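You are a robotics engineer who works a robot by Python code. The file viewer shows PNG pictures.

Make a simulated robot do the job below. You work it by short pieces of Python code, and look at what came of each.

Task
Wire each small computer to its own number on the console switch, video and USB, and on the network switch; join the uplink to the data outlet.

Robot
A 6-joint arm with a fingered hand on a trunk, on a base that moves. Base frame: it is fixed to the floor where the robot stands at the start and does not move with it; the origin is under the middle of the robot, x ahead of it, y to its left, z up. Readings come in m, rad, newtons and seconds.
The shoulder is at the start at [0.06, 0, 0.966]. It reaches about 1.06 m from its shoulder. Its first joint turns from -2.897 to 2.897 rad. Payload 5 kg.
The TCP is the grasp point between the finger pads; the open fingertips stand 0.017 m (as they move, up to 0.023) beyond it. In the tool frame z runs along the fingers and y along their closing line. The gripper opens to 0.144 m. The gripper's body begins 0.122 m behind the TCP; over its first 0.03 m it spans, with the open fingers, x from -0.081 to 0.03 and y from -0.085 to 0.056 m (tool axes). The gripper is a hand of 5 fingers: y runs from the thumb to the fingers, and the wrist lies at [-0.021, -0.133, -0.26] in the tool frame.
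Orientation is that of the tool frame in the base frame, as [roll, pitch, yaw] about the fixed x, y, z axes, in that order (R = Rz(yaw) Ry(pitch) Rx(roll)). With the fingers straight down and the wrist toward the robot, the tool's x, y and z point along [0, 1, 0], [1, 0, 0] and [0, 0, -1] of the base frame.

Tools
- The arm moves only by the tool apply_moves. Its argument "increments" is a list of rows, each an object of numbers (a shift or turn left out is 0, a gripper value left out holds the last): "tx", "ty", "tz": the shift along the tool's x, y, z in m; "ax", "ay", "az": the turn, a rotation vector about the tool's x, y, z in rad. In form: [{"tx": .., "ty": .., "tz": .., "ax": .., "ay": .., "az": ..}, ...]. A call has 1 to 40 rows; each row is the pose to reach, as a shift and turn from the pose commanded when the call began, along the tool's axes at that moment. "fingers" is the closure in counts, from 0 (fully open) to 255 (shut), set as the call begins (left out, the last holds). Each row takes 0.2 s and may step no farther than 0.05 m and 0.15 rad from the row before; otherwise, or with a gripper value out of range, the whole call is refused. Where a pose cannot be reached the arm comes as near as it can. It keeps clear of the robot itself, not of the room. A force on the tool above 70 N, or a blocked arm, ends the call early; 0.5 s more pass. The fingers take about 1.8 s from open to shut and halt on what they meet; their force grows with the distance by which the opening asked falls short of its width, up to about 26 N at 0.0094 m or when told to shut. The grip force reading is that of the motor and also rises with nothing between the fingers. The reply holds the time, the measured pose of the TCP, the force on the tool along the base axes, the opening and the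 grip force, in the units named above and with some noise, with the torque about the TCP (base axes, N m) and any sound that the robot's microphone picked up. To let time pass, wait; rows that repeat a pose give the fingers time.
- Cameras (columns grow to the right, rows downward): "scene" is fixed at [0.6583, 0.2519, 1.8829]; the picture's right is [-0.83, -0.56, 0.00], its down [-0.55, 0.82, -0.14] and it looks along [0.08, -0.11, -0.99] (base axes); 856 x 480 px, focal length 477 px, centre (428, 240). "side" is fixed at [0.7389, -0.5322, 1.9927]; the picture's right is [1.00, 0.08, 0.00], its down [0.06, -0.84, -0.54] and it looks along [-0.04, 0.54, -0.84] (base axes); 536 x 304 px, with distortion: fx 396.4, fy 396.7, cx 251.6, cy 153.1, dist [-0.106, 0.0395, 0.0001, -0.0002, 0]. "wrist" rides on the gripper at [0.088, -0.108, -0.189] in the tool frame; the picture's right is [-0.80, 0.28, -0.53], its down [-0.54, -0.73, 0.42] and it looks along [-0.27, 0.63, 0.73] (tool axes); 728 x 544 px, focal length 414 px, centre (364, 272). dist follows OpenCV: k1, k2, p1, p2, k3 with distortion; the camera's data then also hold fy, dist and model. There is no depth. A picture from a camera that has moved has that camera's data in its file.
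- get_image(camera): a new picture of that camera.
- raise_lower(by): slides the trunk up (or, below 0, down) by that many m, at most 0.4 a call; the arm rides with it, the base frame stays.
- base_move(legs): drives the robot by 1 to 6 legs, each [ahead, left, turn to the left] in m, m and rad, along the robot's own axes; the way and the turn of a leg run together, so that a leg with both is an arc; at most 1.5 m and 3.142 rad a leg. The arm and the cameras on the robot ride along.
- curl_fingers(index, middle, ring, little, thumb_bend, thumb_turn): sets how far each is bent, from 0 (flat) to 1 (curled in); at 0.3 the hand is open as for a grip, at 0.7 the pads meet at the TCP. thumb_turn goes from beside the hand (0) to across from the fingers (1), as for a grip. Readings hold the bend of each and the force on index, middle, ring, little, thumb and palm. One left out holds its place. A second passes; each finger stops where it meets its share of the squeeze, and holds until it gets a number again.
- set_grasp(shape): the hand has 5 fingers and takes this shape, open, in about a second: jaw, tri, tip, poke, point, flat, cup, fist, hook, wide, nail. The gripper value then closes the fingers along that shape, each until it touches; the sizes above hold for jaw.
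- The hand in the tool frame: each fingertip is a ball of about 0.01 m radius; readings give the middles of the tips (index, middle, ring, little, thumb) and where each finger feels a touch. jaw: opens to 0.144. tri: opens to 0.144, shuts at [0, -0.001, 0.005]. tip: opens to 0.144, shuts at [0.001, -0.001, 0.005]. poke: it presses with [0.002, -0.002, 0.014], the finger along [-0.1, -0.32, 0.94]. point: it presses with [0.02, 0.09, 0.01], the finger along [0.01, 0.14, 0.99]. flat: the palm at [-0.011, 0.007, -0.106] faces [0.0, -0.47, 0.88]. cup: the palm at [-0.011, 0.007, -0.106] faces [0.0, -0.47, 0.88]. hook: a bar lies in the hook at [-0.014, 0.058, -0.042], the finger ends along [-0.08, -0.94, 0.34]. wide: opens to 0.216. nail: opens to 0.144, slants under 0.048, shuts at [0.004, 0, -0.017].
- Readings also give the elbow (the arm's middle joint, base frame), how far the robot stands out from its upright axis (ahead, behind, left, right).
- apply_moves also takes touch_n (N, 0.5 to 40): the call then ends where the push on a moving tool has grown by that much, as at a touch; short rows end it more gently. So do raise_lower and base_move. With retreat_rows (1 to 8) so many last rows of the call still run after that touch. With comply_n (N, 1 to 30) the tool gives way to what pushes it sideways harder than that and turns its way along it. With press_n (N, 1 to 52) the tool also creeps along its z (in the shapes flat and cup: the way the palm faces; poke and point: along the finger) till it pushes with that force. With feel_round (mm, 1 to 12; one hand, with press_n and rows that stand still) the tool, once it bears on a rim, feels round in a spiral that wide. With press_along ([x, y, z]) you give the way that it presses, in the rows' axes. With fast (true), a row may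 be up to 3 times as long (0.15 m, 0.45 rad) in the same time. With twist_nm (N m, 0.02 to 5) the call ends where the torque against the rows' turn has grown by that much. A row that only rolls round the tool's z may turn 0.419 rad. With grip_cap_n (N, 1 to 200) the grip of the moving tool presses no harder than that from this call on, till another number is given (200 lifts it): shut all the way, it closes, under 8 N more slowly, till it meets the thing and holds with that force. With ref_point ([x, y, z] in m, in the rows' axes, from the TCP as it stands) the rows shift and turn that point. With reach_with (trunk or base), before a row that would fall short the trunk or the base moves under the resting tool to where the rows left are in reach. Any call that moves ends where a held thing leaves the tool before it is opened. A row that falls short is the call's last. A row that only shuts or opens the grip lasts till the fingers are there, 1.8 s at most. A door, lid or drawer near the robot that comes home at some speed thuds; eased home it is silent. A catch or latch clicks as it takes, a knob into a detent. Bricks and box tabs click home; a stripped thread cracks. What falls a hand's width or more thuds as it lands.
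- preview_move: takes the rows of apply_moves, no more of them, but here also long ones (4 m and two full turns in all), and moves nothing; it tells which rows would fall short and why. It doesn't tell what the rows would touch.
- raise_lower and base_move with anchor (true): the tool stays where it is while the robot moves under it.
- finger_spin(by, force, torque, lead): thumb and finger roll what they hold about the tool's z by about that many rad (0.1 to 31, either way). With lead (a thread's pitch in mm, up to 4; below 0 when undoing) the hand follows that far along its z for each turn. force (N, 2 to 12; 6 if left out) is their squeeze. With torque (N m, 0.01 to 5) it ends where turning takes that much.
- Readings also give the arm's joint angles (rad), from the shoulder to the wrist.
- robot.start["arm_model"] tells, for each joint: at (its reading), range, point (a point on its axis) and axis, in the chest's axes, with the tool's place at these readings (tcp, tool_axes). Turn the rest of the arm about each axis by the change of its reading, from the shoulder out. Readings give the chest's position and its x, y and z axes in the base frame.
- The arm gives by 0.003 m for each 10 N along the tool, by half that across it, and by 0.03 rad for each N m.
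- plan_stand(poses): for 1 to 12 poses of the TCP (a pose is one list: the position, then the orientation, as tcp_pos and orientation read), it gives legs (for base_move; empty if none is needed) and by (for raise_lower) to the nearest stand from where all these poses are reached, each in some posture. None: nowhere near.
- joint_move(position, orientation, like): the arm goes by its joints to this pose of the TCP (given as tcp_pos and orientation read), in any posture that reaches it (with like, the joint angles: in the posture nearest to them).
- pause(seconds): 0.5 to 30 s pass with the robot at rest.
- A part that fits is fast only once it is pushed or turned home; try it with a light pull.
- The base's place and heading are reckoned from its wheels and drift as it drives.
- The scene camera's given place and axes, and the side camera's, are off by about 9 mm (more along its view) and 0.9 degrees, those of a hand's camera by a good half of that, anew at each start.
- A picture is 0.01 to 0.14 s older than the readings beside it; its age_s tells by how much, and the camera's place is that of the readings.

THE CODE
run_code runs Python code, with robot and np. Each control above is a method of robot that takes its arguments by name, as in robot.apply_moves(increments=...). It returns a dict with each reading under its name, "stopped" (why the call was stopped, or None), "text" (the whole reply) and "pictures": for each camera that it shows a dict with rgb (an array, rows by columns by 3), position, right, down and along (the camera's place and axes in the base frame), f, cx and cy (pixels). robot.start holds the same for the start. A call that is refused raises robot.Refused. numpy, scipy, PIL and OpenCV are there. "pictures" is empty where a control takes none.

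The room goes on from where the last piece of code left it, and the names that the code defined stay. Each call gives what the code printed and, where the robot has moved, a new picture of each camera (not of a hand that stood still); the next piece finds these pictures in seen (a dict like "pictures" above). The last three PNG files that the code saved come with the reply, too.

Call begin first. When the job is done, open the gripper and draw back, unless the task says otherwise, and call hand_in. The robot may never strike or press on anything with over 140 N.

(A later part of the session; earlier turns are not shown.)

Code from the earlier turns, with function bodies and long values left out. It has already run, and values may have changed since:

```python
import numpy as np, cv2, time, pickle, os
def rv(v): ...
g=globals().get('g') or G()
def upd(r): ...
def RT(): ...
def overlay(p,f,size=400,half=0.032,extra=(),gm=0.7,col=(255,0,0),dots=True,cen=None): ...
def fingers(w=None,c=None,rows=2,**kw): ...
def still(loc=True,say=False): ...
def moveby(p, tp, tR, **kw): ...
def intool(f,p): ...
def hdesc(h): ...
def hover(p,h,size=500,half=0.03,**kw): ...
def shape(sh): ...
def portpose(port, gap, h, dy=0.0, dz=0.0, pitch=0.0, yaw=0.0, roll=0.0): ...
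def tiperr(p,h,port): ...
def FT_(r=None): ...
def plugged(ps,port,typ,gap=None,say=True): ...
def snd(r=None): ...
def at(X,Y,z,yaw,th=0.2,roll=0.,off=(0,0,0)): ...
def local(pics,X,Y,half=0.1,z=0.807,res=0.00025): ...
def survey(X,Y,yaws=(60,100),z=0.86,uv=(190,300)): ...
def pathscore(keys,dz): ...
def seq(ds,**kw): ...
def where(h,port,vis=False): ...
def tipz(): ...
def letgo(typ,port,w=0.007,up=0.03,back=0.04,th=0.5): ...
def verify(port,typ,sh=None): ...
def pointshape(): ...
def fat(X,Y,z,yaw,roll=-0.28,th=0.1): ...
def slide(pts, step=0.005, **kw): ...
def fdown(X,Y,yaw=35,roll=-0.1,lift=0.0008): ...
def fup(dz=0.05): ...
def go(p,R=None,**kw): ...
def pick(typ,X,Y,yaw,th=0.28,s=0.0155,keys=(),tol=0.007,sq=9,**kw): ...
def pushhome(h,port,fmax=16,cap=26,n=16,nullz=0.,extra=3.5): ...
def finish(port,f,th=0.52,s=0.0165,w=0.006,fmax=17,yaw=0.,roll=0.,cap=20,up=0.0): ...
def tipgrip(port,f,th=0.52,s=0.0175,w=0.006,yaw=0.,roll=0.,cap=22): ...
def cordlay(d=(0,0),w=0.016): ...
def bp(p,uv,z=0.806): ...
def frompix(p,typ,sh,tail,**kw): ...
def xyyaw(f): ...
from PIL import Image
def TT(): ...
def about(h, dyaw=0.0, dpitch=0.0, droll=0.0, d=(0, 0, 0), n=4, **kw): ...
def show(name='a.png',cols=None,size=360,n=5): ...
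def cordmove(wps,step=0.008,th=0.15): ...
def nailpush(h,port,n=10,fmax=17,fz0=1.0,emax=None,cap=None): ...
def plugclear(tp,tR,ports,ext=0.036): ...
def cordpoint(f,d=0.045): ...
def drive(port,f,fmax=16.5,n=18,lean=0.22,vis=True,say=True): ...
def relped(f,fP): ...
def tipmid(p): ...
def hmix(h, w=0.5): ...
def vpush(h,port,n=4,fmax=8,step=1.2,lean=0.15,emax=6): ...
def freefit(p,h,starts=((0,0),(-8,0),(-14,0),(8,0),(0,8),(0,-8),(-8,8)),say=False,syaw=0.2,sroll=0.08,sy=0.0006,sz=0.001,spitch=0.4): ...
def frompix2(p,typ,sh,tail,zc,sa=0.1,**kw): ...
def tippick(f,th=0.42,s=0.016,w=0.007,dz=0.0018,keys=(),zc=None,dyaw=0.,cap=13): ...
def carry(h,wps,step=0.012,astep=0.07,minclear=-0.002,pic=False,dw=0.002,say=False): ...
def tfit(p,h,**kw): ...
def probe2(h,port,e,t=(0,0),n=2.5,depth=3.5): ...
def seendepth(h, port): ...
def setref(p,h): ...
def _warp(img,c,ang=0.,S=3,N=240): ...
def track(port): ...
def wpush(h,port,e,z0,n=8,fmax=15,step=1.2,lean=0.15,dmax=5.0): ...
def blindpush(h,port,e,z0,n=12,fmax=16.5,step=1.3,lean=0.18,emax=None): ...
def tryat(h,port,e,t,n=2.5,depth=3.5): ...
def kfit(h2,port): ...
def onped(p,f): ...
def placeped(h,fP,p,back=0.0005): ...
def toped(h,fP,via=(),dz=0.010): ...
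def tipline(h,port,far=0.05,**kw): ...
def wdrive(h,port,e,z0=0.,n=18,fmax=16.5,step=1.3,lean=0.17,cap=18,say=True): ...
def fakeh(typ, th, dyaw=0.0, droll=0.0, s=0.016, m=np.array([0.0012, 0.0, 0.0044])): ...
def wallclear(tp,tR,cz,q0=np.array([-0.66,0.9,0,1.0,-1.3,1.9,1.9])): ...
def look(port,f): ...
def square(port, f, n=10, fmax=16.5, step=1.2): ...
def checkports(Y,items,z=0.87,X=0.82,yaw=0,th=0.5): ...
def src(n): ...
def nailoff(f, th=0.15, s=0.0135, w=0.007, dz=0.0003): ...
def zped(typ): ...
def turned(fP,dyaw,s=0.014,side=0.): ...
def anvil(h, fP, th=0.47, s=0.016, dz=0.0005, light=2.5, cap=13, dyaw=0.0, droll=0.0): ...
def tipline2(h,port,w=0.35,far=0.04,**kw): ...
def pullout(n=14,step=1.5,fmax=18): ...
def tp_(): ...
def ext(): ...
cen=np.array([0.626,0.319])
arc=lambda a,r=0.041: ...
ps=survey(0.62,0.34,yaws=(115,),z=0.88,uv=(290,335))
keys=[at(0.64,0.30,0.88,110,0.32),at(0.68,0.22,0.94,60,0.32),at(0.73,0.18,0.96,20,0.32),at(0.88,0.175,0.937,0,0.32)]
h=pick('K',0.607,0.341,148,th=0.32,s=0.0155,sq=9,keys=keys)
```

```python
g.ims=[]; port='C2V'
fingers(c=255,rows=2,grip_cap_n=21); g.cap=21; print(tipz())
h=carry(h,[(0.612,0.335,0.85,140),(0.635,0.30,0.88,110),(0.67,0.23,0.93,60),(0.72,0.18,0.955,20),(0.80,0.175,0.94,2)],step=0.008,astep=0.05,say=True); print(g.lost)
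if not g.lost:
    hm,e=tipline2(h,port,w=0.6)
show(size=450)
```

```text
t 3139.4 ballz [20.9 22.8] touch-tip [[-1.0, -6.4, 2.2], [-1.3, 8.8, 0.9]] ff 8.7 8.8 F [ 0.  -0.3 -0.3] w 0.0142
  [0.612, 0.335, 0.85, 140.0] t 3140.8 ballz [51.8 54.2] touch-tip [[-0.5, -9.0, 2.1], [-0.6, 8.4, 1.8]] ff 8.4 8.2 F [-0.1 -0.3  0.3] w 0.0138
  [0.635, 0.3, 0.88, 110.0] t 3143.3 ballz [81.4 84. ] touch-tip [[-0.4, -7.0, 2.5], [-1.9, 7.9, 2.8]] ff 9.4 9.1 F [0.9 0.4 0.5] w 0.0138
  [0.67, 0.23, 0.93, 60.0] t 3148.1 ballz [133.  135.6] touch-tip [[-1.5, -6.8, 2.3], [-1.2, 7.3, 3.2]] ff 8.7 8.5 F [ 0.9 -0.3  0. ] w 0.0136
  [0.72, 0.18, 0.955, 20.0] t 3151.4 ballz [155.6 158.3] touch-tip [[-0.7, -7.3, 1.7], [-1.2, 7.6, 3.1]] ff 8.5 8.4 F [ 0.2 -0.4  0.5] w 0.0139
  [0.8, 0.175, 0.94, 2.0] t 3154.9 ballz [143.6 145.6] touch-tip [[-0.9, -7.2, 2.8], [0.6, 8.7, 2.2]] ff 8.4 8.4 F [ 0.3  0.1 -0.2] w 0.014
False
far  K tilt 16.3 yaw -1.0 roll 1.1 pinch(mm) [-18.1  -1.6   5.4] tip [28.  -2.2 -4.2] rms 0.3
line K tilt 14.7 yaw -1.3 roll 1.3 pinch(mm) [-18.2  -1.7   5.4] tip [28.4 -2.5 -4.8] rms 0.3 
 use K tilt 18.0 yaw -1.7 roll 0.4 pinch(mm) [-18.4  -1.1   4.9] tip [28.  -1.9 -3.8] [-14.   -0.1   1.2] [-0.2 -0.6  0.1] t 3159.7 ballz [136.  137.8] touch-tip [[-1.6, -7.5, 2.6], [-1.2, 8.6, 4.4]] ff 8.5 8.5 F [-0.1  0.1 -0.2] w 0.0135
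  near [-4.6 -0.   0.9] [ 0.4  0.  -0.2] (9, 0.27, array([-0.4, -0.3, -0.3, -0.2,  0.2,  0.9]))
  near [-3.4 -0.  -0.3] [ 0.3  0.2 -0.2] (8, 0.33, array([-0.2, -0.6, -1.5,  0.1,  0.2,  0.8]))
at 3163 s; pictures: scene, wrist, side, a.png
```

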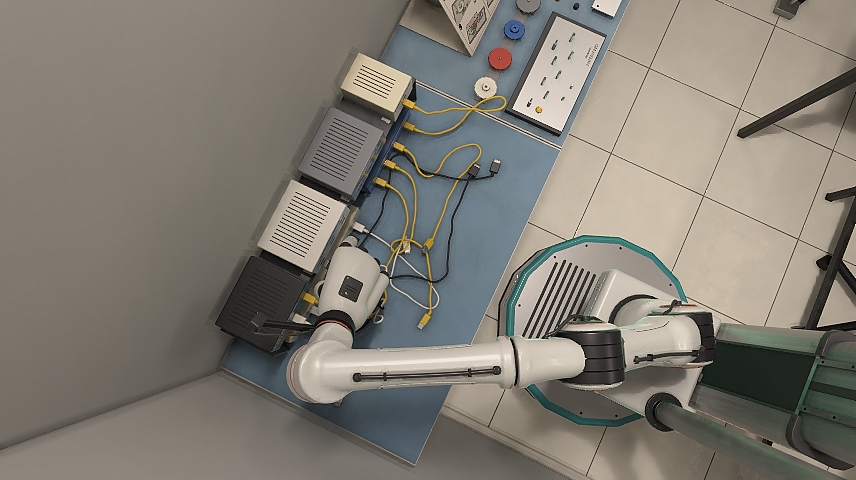

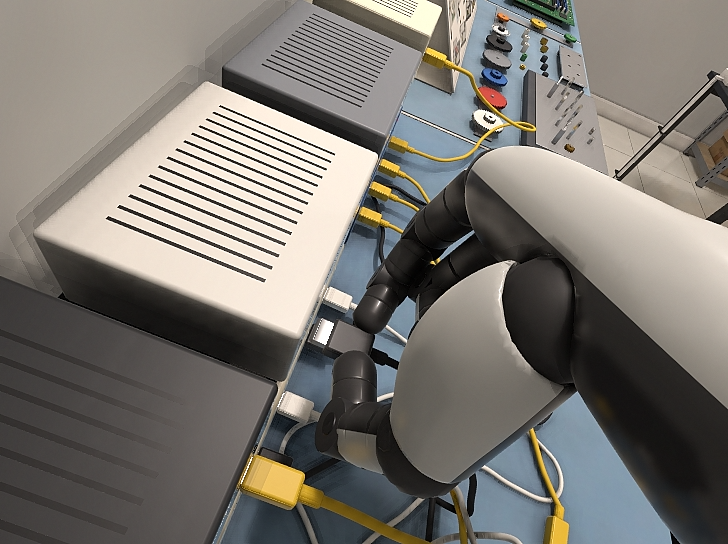

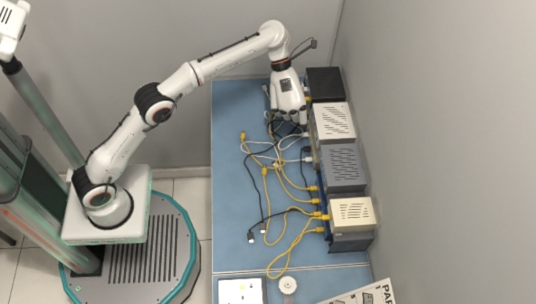

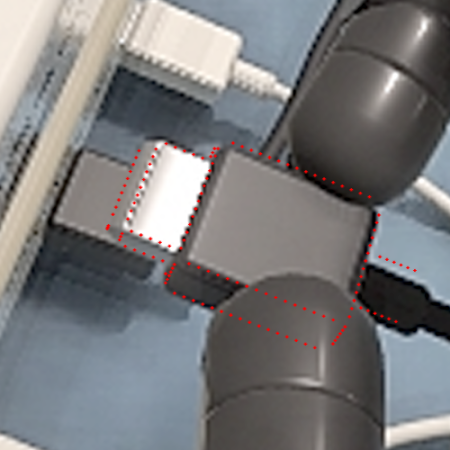

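```python
g.ims=[]
for t in [(-0.1,-0.5),(0.6,0.6),(-0.8,-1.6)]:
    e,e2=tryat(hm,port,e,t,n=2.2)
    if e2[0]>=0.6 or e[0]>1.7: break
print(tipz()); show(size=450)
```

```text
try (-0.1, -0.5) stop [1.1 0.1 0.6] F [-0.4  0.3  0.9] Ty -0.01 ff 8.5 w 0.0119 
    on [1.9 0.6 0.1] F [-3.3  0.   0.2] Ty -0.06 ff 18.1 w 0.012 
     seen [1.7 0.4 0.2] turn 1.0 match 0.94 [ 0.02 -0.06 -0.03]
t 3167.5 ballz [134.8 136.8] touch-tip [[-4.2, -7.2, 5.7], [-1.9, 8.3, 7.2]] ff 18.1 18.0 F [-3.3  0.   0.2] w 0.012
at 3168 s; pictures: scene, wrist, side, a.png
```

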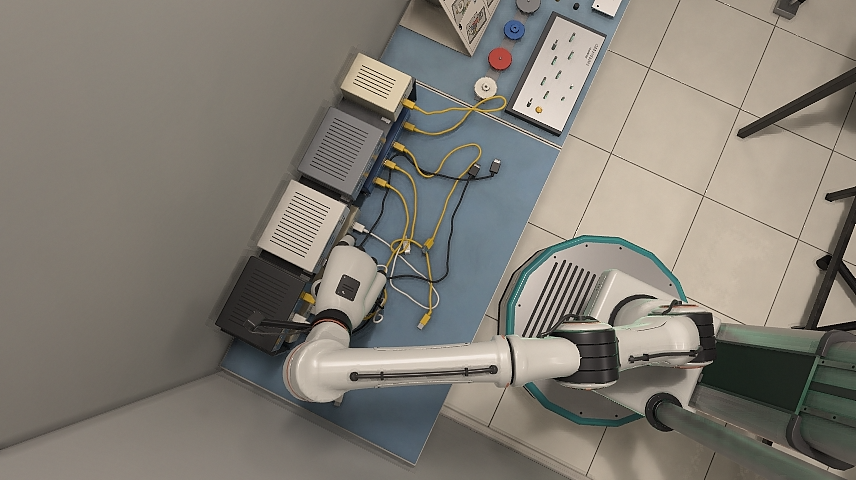

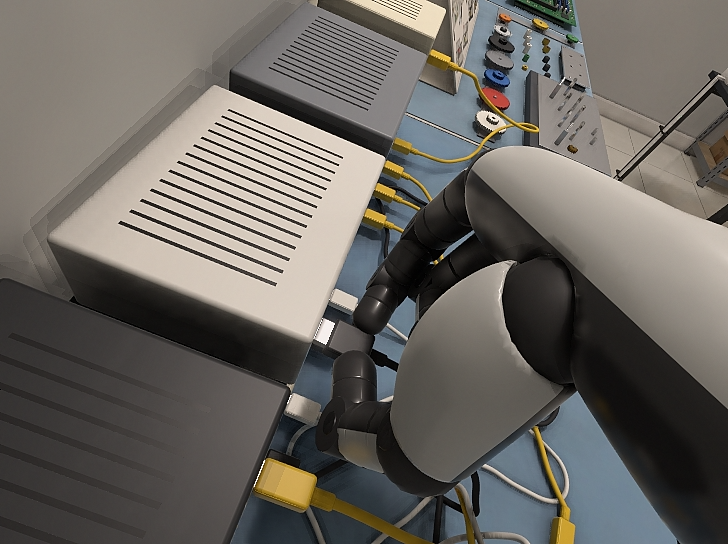

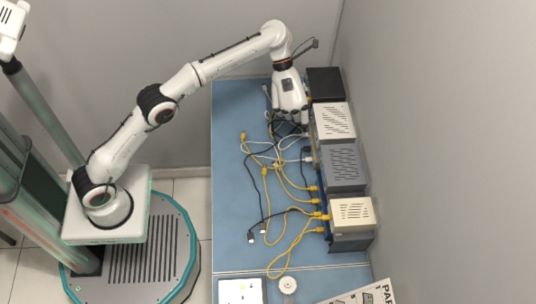

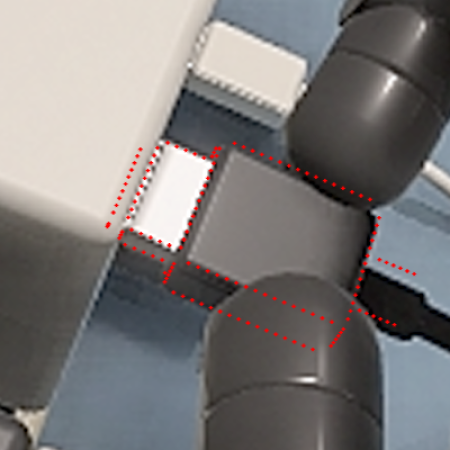

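```python
g.ims=[]
def engage(h,port,e,depth=4.3,n=7,fz0=1.0,lean=0.1,fmax=12.5):
    w0=g.r['width']
    for k in range(n):
        F=FT_(); seq([(1.2,np.clip((F[1]-lean*F[0])*0.3,-0.5,0.5),np.clip((F[2]-fz0)*0.3,-0.4,0.4))]*4)
        e,a,_=where(h,port); r,e2,w,sc=track(port); F=FT_(); print('  push',e.round(1),'F',F.round(1),'ff',g.r['finger forces'][0],'w',g.r['width'],'| seen',e2.round(1),'turn %.0f m %.2f'%(w,sc),snd() or '')
        if (sc>0.75 and e2[0]>depth) or e[0]+0.15*F[0]>depth+0.8 or F[0]<-fmax or g.r['width']<w0-0.0025 or (sc>0.75 and abs(w)>8): break
    g.ims.append(hover(g.lastp,r,size=400)); print(tipz()); return e,e2
e,e2=engage(hm,port,e); show(size=450)
```

```text
push [ 2.4  0.7 -0.6] F [-5.7 -1.   1. ] ff 19.3 w 0.0123 | seen [ 2.1  0.1 -0.2] turn 2 m 0.93 
  push [ 2.8  0.3 -0.4] F [-8.  -1.   0.8] ff 19.1 w 0.0123 | seen [ 2.2  0.4 -0.4] turn 0 m 0.92 
  push [ 3.6  0.1 -0.4] F [-9.9 -2.1  0.7] ff 19.7 w 0.0123 | seen [ 2.4  0.2 -0.4] turn 0 m 0.91 
  push [ 4.4 -0.3 -0.3] F [-11.   -2.5   1.1] ff 19.5 w 0.0125 | seen [ 2.7 -0.  -0.3] turn -1 m 0.88 
  push [ 5.  -0.2  0. ] F [-13.5  -3.1   1.3] ff 20.3 w 0.0125 | seen [ 2.7  0.3 -0.1] turn -2 m 0.88 
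t 3172.0 ballz [133.9 135.4] touch-tip [[-2.5, -6.0, 5.2], [-2.2, 7.7, 7.5]] ff 20.3 18.4 F [-13.5  -3.1   1.3] w 0.0125
at 3172 s; pictures: scene, wrist, side, a.png
```

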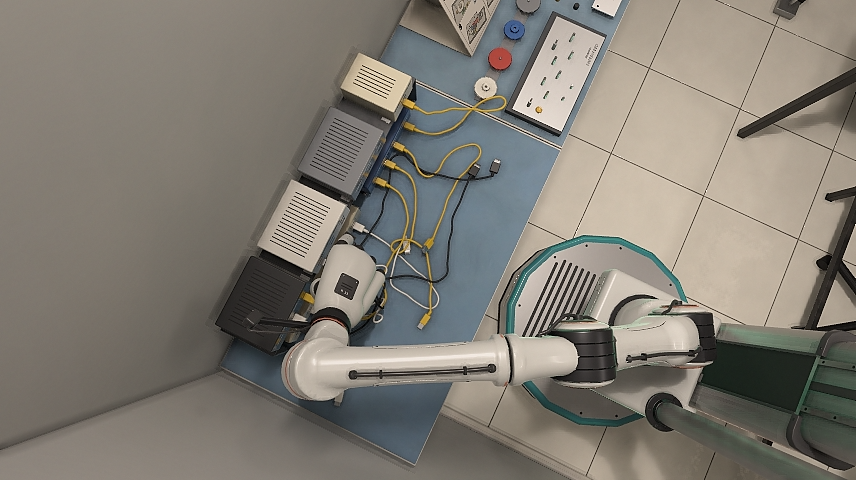

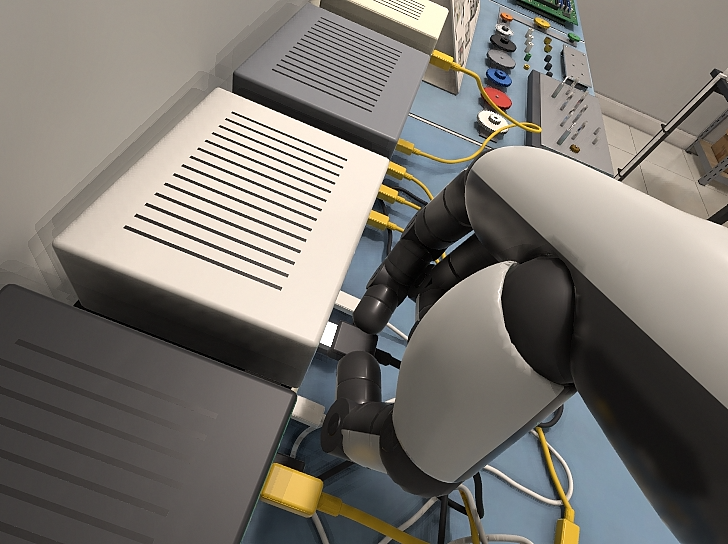

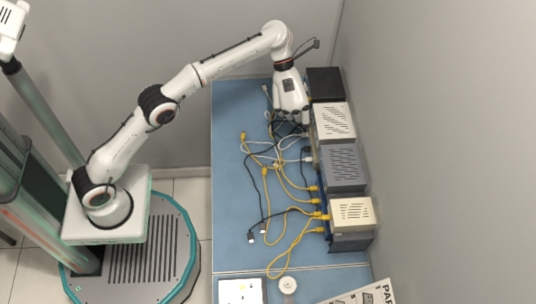

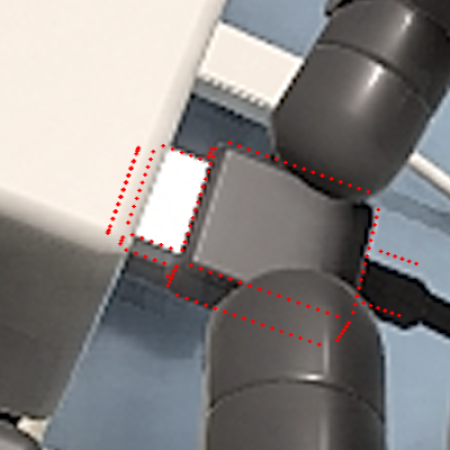

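```python
g.ims=[]
def rock(h,port,moves,keep=11.,depth=4.2):
    for kw in moves:
        F=FT_(); about(h,d=(float(np.clip((keep+F[0])*0.35,-1,1.2)),float(np.clip(F[1]*0.15,-0.4,0.4)),0),n=5,**kw); upd(robot.pause(seconds=0.5))
        e,a,_=where(h,port); r,e2,w,sc=track(port); F=FT_(); print(' ',kw,e.round(1),'F',F.round(1),'T',TT().round(2),'w',g.r['width'],'| seen',e2.round(1),'turn %.0f m %.2f'%(w,sc))
        if sc>0.75 and e2[0]>depth-0.6: break
    g.ims.append(hover(g.lastp,r,size=400)); return e,e2
e,e2=rock(hm,port,[dict(droll=2.2),dict(dpitch=-2.2),dict(droll=-4.0),dict(dyaw=-2.0,droll=1.8)]); show(size=450)
```

```text
{'droll': 2.2} [ 4.9 -0.1 -0.3] F [-9.4  0.1  1.7] T [-0.02 -0.19  0.02] w 0.0121 | seen [ 3.1 -0.  -0.2] turn 0 m 0.87
  {'dpitch': -2.2} [ 5.   0.4 -0.5] F [-9.9  1.3  1.9] T [-0.   -0.14  0.05] w 0.0125 | seen [ 3.7 -0.1 -0. ] turn 2 m 0.84
at 3175 s; pictures: scene, wrist, side, a.png
```

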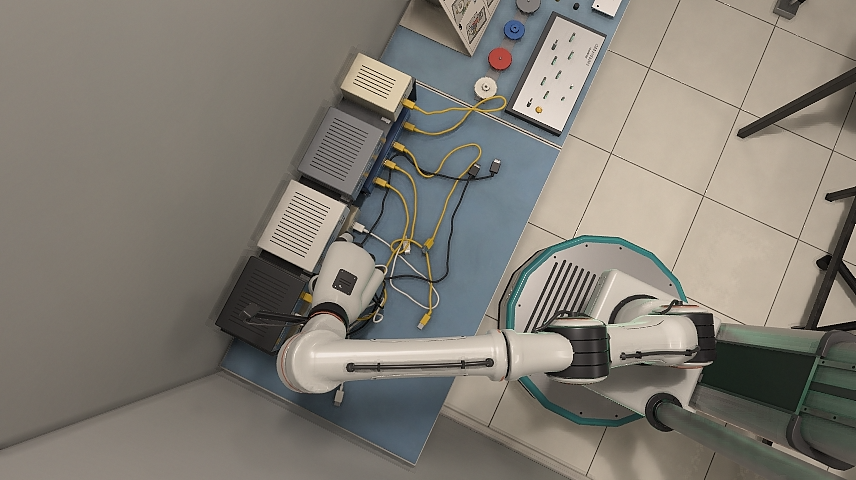

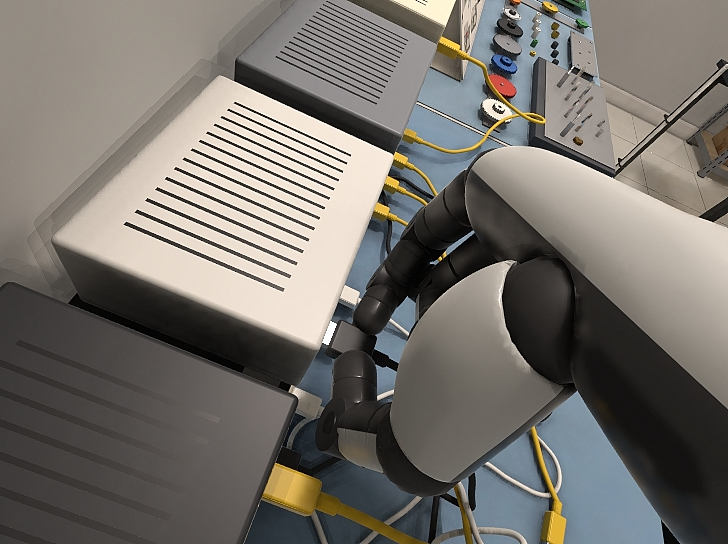

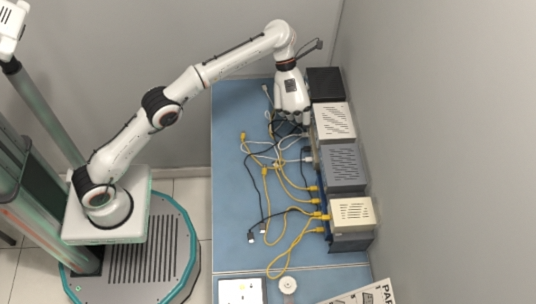

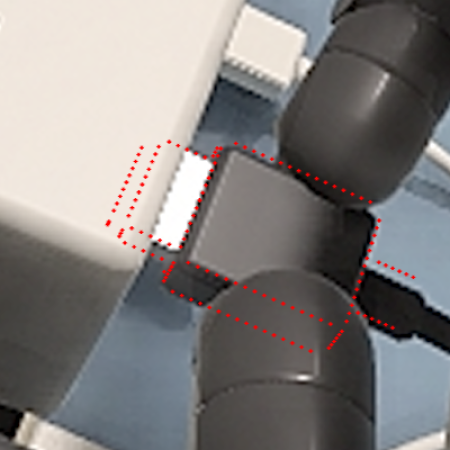

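```python
g.ims=[]
e,e2=engage(hm,port,e,depth=5.3,n=5,fmax=13.5,lean=0.05); show(size=450)
```

```text
push [5.9 0.5 0.5] F [-11.    1.3   1.2] ff 17.2 w 0.0125 | seen [4.5 0.5 0.7] turn 1 m 0.84 
  push [7.8 0.8 0.7] F [-12.    0.2   2.3] ff 18.2 w 0.0126 | seen [5.9 0.5 1.1] turn 2 m 0.77 
t 3177.0 ballz [134.7 137.5] touch-tip [[-1.2, -7.2, 4.9], [-2.1, 7.7, 6.5]] ff 18.2 18.2 F [-12.    0.2   2.3] w 0.0126
at 3177 s; pictures: scene, wrist, side, a.png
```

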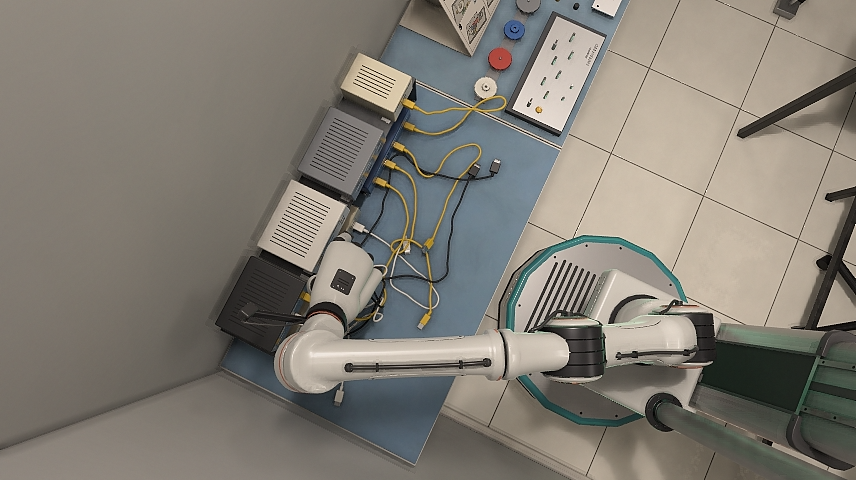

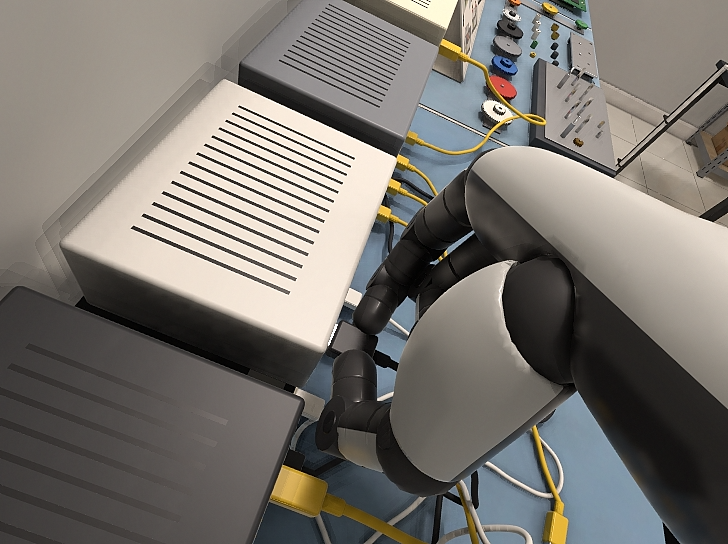

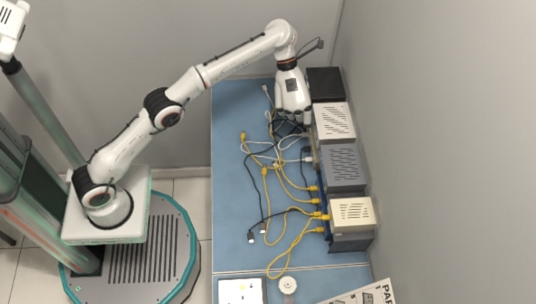

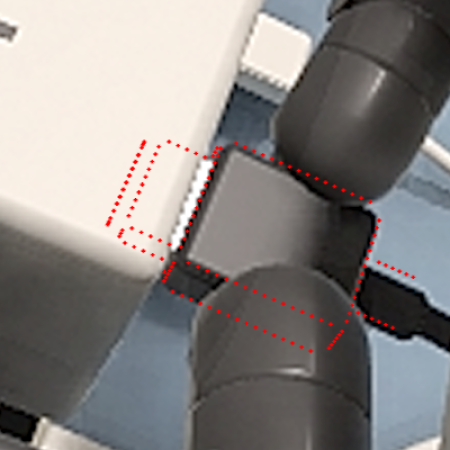

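```python
g.ims=[]
letgo('K','C2V',w=0.007); go(g.p+RT()@[-0.04,0,0.02],step=0.008,minclear=0.0,say=False); shape('tip'); fingers(0.026,grip_cap_n=200); f=verify('C2V','K'); fK=f
for th in (0.65,0.8,0.9):
    for dy,dr in ((5,3),(7,2),(7,3),(9,2)):
        hh=fakeh('K',th,np.radians(dy),np.radians(dr)); tp,tR=portpose('C1V',-0.012,hh); w=[wallclear(tp,tR,cz,q0=np.array([-0.75,0.6,0,1.3,-1.4,1.6,2.3])) for cz in (0.87,0.95,1.02)]
        print(th,dy,dr,'wall %.4f %s dev %.3f lim'%w[1][3:],[x[1] for x in w],'C1U',plugclear(tp,tR,['C1U'])[3]['C1U'][0])
show(size=450)
```

```text
C2V gap 11.0 mm off [ 0.7 -1. ] ypr [-2.5 -3.9  2. ] rms 0.38
0.65 5 3 wall 0.0041 j6 dev 0.019 lim [0.7, 0.91, 0.75] C1U -0.0016
0.65 7 2 wall 0.0072 j6 dev 0.018 lim [0.75, 0.91, 0.75] C1U -0.001
0.65 7 3 wall 0.0107 j6 dev 0.017 lim [0.77, 0.89, 0.73] C1U -0.0017
0.65 9 2 wall 0.0140 j6 dev 0.016 lim [0.81, 0.89, 0.73] C1U -0.0011
0.8 5 3 wall 0.0049 j6 dev 0.025 lim [0.83, 0.63, 0.48] C1U -0.0033
0.8 7 2 wall 0.0095 j6 dev 0.024 lim [0.82, 0.63, 0.47] C1U -0.0028
0.8 7 3 wall 0.0126 j6 dev 0.024 lim [0.81, 0.61, 0.46] C1U -0.0035
0.8 9 2 wall 0.0173 j6 dev 0.022 lim [0.81, 0.61, 0.46] C1U -0.003
0.9 5 3 wall 0.0052 j6 dev 0.029 lim [0.65, 0.46, 0.31] C1U -0.0044
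0.9 7 2 wall 0.0107 j6 dev 0.027 lim [0.64, 0.45, 0.3] C1U -0.0042
0.9 7 3 wall 0.0133 j6 dev 0.027 lim [0.63, 0.44, 0.29] C1U -0.0048
0.9 9 2 wall 0.0190 j6 dev 0.025 lim [0.62, 0.43, 0.28] C1U -0.0043
at 3189 s; pictures: scene, wrist, side, a.png
```

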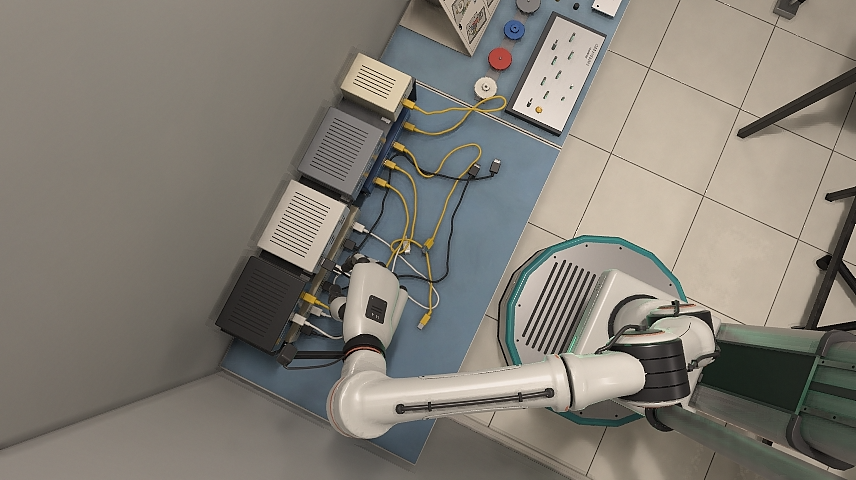

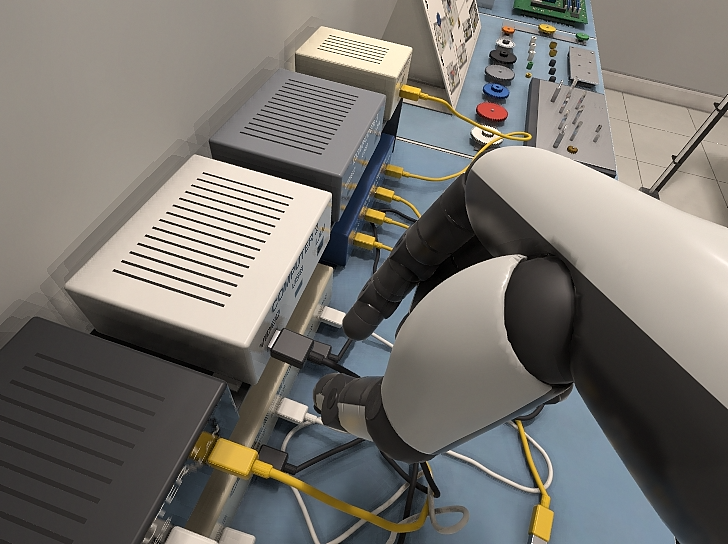

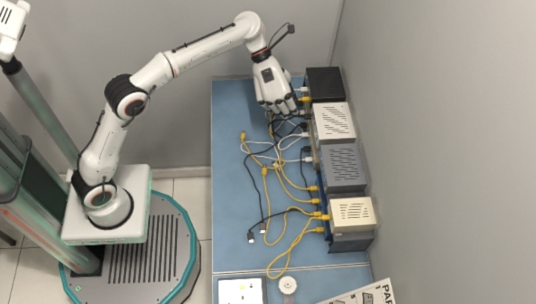

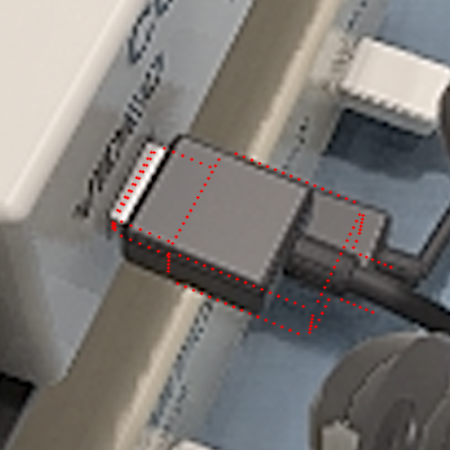

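```python
g.ims=[]
p=still(); f=plugged(p,'C2V','K',gap=0.0033); g.ims.append(overlay(p,f,450,0.035))
f=tipgrip('C2V',f,th=0.64,s=0.0165,yaw=np.radians(10.5),roll=np.radians(2.5),cap=16)
p=still(); f=plugged(p,'C2V','K',gap=f['gap']); f['D']=g.DIM['K']; h0=intool(f,p); h0.pop('h0',None); print(hdesc(h0)[:90]); g.ims.append(hover(p,h0))
print(wallclear(*portpose('C1V',-0.012,h0),0.95)); show(size=450)
```

```text
C2V gap 3.4 mm off [ 0.4 -0.5] ypr [-2.2 -3.1  3.8] rms 0.19
  pinch err [ 0.1 -0.7  0.6] F [-0.   0.1 -0.1] [0.0, 0.0, 0.1, 0.1, 0.0, 0.1]
C2V gap 3.8 mm off [ 0.4 -0.4] ypr [-2.1 -0.1  2.6] rms 0.22
  shut t 3200.4 ballz [129.  131.9] touch-tip [[1.9, -7.2, -0.1], [-0.9, 8.5, -0.8]] ff 14.4 14.8 F [0.1 0.3 0.3] w 0.0154
C2V gap 4.0 mm off [-0.1  0.2] ypr [1.5 1.9 1.9] rms 0.11
K tilt 38.7 yaw 9.0 roll -0.4 pinch(mm) [-15.5   0.3  -0.8] tip [19.5  4.2 19.6] rms 0.11 
(0.0, 0.87, 1.03, 0.0088, 'j6', 0.016)
at 3201 s; pictures: scene, wrist, side, a.png
```

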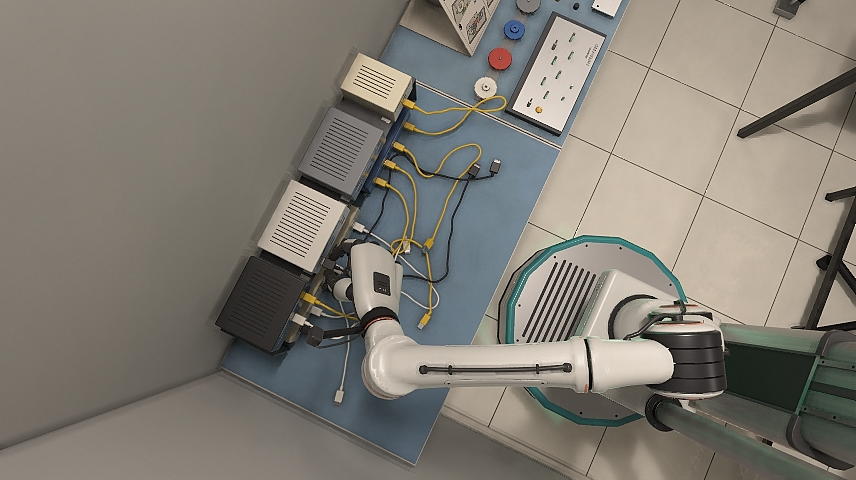

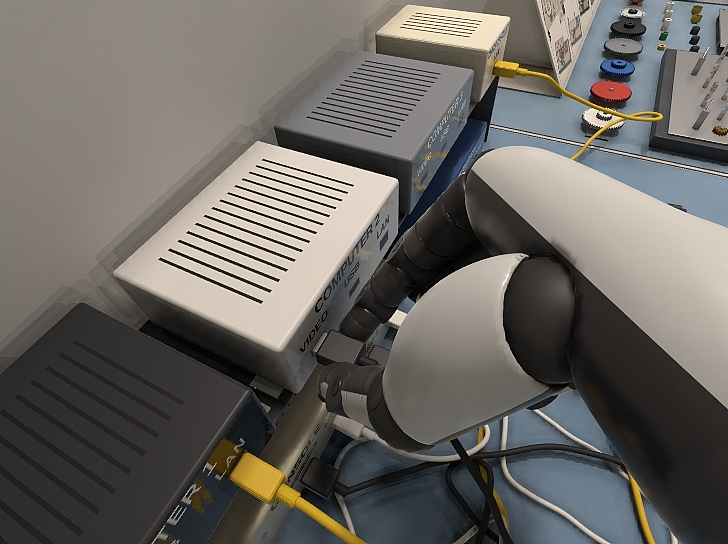

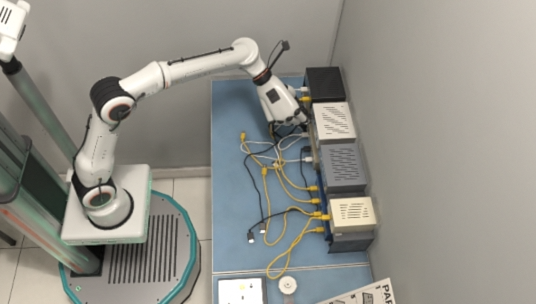

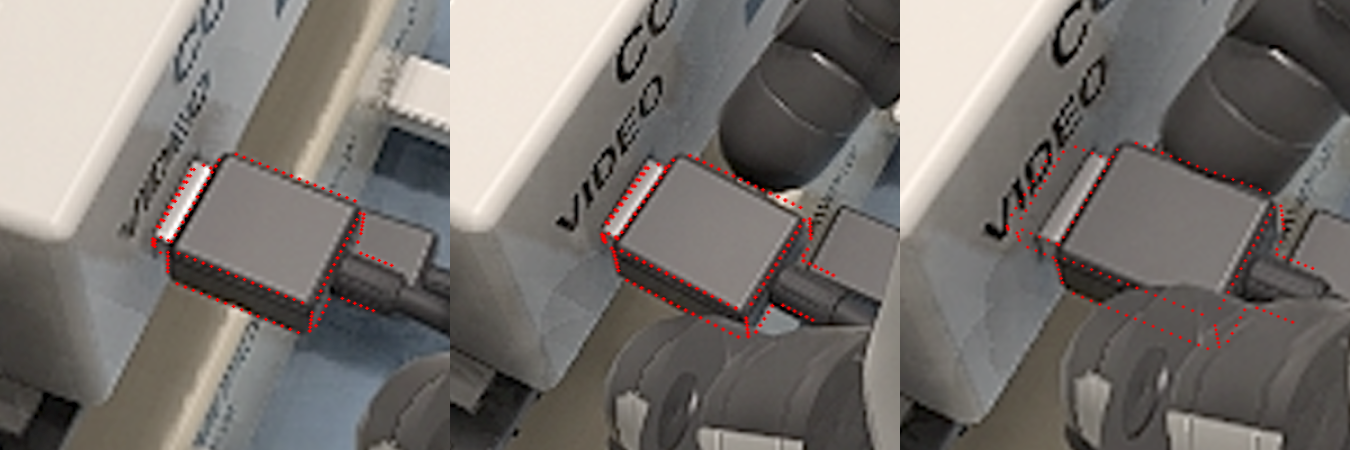

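```python
g.ims=[]
pullout(); seq([(-3,0,0),(-6,0,0),(-10,0,0),(-14,0,0),(-14,0,0)])
p=still(); h=dict(h0); h['h0']=h0; h1=tfit(p,h); print(hdesc(h1)[:90],tipz()); g.ims.append(hover(p,h1)); h1['h0']=h0; h=hmix(h1,0.4); h['h0']={k:v for k,v in h.items() if k!='h0'}
for hh in (h1,h):
    print([wallclear(*portpose('C1V',-0.012,hh,yaw=yw,roll=ro),0.95) for yw,ro in ((0,0),(0.01,0.025))])
show(size=450)
```

```text
pull 0.5 [4.  0.7 0.3] 13.9 0.0153 
  pull 1.4 [4.9 0.6 0.1] 13.9 0.0153 
  pull 2.4 [ 8.6  0.8 -1.2] 13.7 0.015 
  pull 4.1 [10.2  0.8 -0.8] 14.1 0.0148 
  pull 3.6 [12.   0.6 -0.3] 14.3 0.0143 
  pull 4.8 [14.4 -0.2  0.1] 14.4 0.0143 
  pull 10.8 [-0.   0.3 -0. ] 14.6 0.0143 
K tilt 38.4 yaw 1.2 roll -0.6 pinch(mm) [-16.9  -0.6  -1. ] tip [21.  -0.  20.4] rms 0.19  t 3208.3 ballz [129. 132.] touch-tip [[-0.1, -7.5, 0.1], [0.2, 8.4, 0.2]] ff 14.6 14.7 F [ 0.2  0.2 -0. ] w 0.0149
[(0.0, 0.8, 0.83, -0.0158, 'j6', 0.0236), (0.0, 0.84, 0.87, -0.0088, 'j6', 0.023)]
[(0.0, 0.9, 0.93, -0.0047, 'j6', 0.0213), (0.0, 0.88, 0.97, 0.0024, 'j6', 0.0206)]
at 3208 s; pictures: scene, wrist, side, a.png
```

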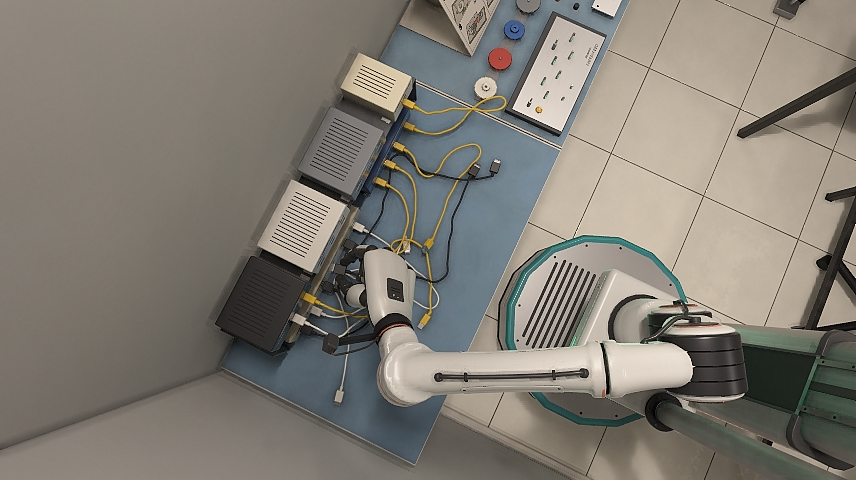

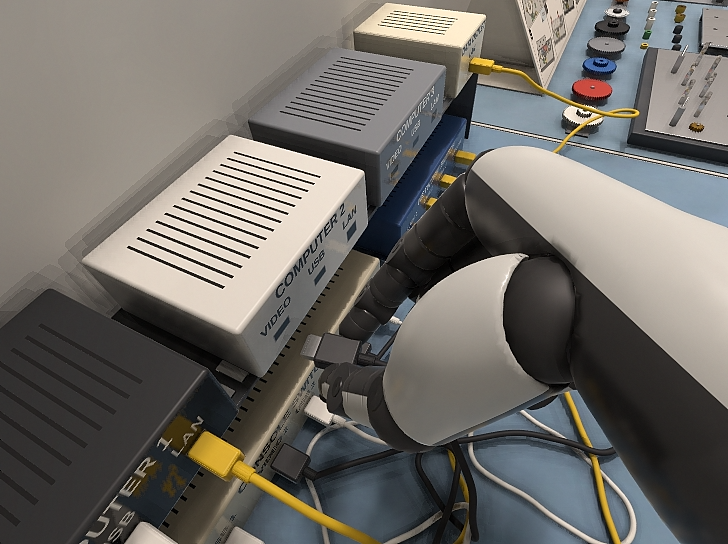

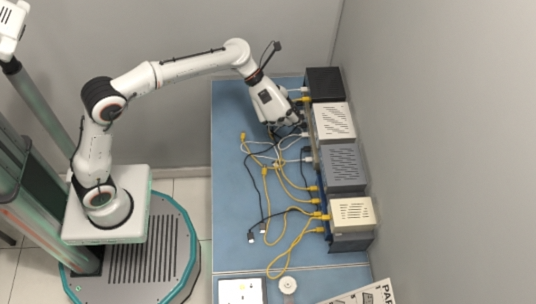

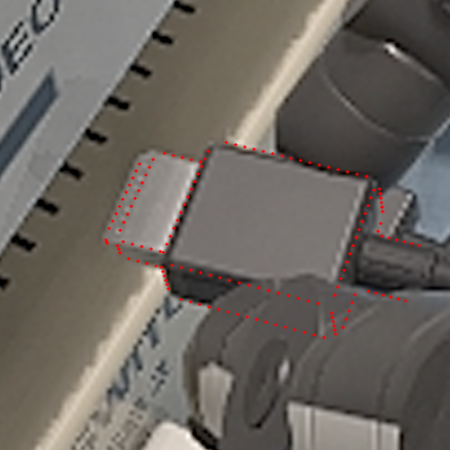

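```python
g.ims=[]
def rebase(h):
    h={k:v for k,v in h.items() if k!='h0'}; h['h0']=dict(h); return h
h=rebase(h1)
h=carry(h,[(0.80,0.178,0.945,0),(0.735,0.20,0.965,6),(0.72,0.27,0.97,8)],step=0.008,astep=0.05,dw=0.004,minclear=0.003); print(g.lost)
for it in range(2):
    p=still(); h1=tfit(p,h); print(hdesc(h1)[:90]); h=rebase(h1)
g.ims.append(hover(p,h))
for yw,ro in ((4,2.4),(5,2.4),(4.5,3),(5.5,3)):
    print(yw,ro,[wallclear(*portpose('C1V',-0.012,h,yaw=np.radians(yw),roll=np.radians(ro)),cz) for cz in (0.87,0.95)])
show(size=500)
```

```text
[0.72, 0.27, 0.97, 8.0] t 3218.9 ballz [167.5 169.5] touch-tip [[-0.2, -7.4, 2.0], [-1.1, 9.5, 0.5]] ff 14.1 14.1 F [ 0.3  0.7 -0.2] w 0.015
False
K tilt 36.1 yaw 1.2 roll 0.1 pinch(mm) [-17.1  -0.9  -1.9] tip [22.4 -0.4 19. ] rms 0.33 s
K tilt 36.4 yaw 1.1 roll 0.2 pinch(mm) [-16.9  -1.2  -2.5] tip [22.5 -0.7 18.4] rms 0.32 s
4 2.4 [(0.0, 0.67, 0.71, 0.004, 'j6', 0.0184), (0.0, 0.89, 0.92, 0.004, 'j6', 0.0184)]
5 2.4 [(0.0, 0.71, 0.74, 0.0077, 'j6', 0.0175), (0.0, 0.91, 0.95, 0.0077, 'j6', 0.0175)]
4.5 3 [(0.0, 0.7, 0.73, 0.008, 'j6', 0.0179), (0.0, 0.91, 0.94, 0.008, 'j6', 0.0179)]
5.5 3 [(0.0, 0.73, 0.77, 0.0117, 'j6', 0.0169), (0.0, 0.93, 0.97, 0.0117, 'j6', 0.0169)]
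at 3220 s; pictures: scene, wrist, side, a.png
```

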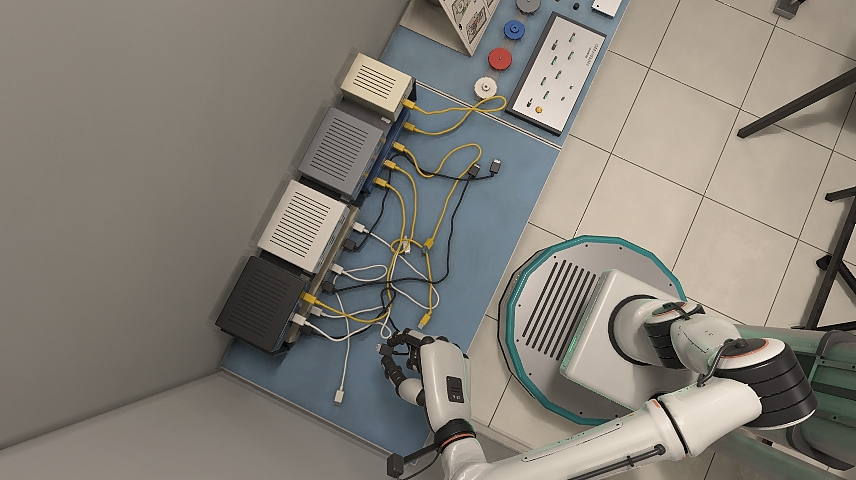

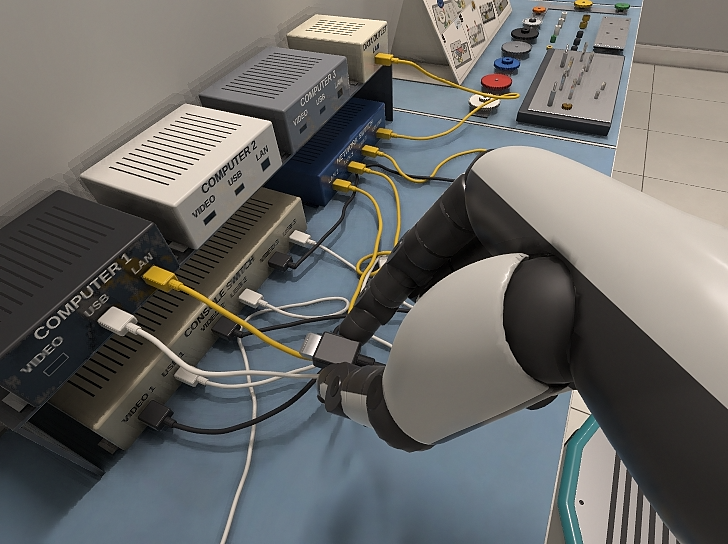

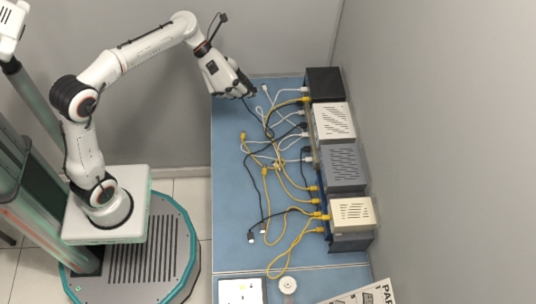

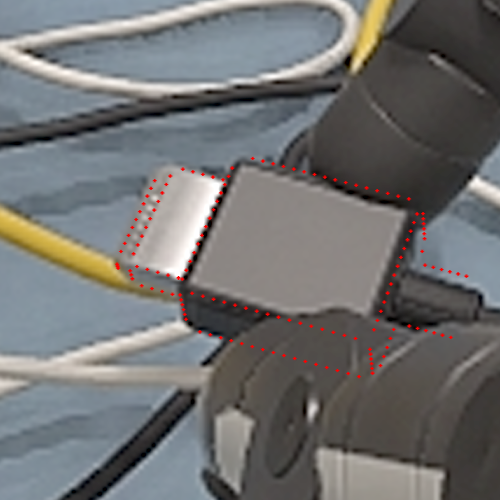

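```python
g.ims=[]; port='C1V'
tip=h['pos']+h['R'][:,0]*h['D'][3]; v=tip-g.tc; v/=np.linalg.norm(v); hm=dict(h); hm['R']=h['R']@rv([0,0,0]); 
Rt=h['R']@rv([0,np.radians(1.3),0]); hm['R']=Rt; hm['pos']=tip+v*0.0015-Rt[:,0]*h['D'][3]; hm=rebase(hm); print(hdesc(hm)[:90])
kw=dict(yaw=np.radians(4.9),roll=np.radians(2.7)); print(wallclear(*portpose(port,-0.012,hm,**kw),0.95))
upd(robot.raise_lower(by=float(0.95-g.cp[2]),anchor=True))
go(*portpose(port,0.15,hm,dy=-0.02,dz=0.03,**kw),step=0.008,astep=0.05,minclear=0.005,say=False)
go(*portpose(port,0.09,hm,dy=-0.003,dz=0.008,**kw),step=0.008,minclear=0.004,say=False)
go(*portpose(port,0.04,hm,dy=-0.001,**kw),step=0.006,minclear=0.004,say=False); p=still(); print(hdesc(tfit(p,hm))[:90],tipz())
moveby(p,*portpose(port,0.014,hm,**kw),step=0.004,minclear=-0.002,touch_n=6,say=False); p=still(); print(hdesc(tfit(p,hm))[:90],*[x.round(1) for x in tiperr(p,hm,port)],wallclear(g.p,g.R,g.cp[2],q0=g.q))
setref(p,hm); g.ims.append(hover(p,hm))
moveby(p,*portpose(port,0.005,hm,**kw),step=0.004,minclear=-0.002,touch_n=5,say=False)
for it in range(3):
    upd(robot.pause(seconds=0.5)); e,a,_=where(hm,port); print('  near',e.round(1),a.round(1),g.lastp.get('loc'))
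    if abs(e[1])<0.35 and abs(e[2])<0.6: break
    if it<2: seq([(min(1.0,-2.5-e[0]),*(-e[1:]*0.75))]*3)
g.snap=False; e,e2=tryat(hm,port,e,(0,0)); print(wallclear(g.p,g.R,g.cp[2],q0=g.q)); show(size=450)
```

```text
K tilt 37.7 yaw 1.1 roll 0.3 pinch(mm) [-17.3  -0.5  -1.8] tip [22.1 -0.  19.7] rms 0.32 s
(0.0, 0.89, 0.98, 0.008, 'j6', 0.019)
K tilt 39.0 yaw 0.9 roll 0.0 pinch(mm) [-16.8  -1.   -2.7] tip [21.9 -0.5 19.3] rms 0.27 s t 3229.2 ballz [130.3 132.5] touch-tip [[0.4, -6.8, 1.5], [-0.2, 9.4, 0.2]] ff 14.6 14.7 F [-0.1  0.5 -0.2] w 0.0151
K tilt 36.2 yaw 0.3 roll 0.3 pinch(mm) [-16.9  -1.3  -2.8] tip [22.7 -1.1 18.2] rms 0.26 s [-14.3  -0.   -0.4] [ 5.  -0.   2.7] (0.0, 0.82, 1.12, 0.0087, 'j6', 0.0456)
  near [-4.8  0.6 -0.2] [ 5.  -0.1  2.7] (25, 0.73, array([-0.3, -0.6, -0.5,  0.9, -0. ,  1. ]))
  near [-4.4  0.3  0.5] [ 5.  -0.   2.7] (22, 0.87, array([-0.3, -0.1,  0.1,  0.7, -0.2,  1.2]))
  try (0, 0) stop [ 1.1 -0.1 -0. ] F [-2.5  0.3 -0.2] Ty 0.01 ff 14.6 w 0.0146 
    on [ 1.4  0.  -0.3] F [-3.5  0.5  0.2] Ty -0.01 ff 14.9 w 0.0146 
     seen [ 1.   0.8 -0.8] turn -2.0 match 0.95 [ 0.01 -0.01  0.01]
(0.0, 0.87, 1.03, 0.007, 'j6', 0.029)
at 3240 s; pictures: scene, wrist, side, a.png
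```

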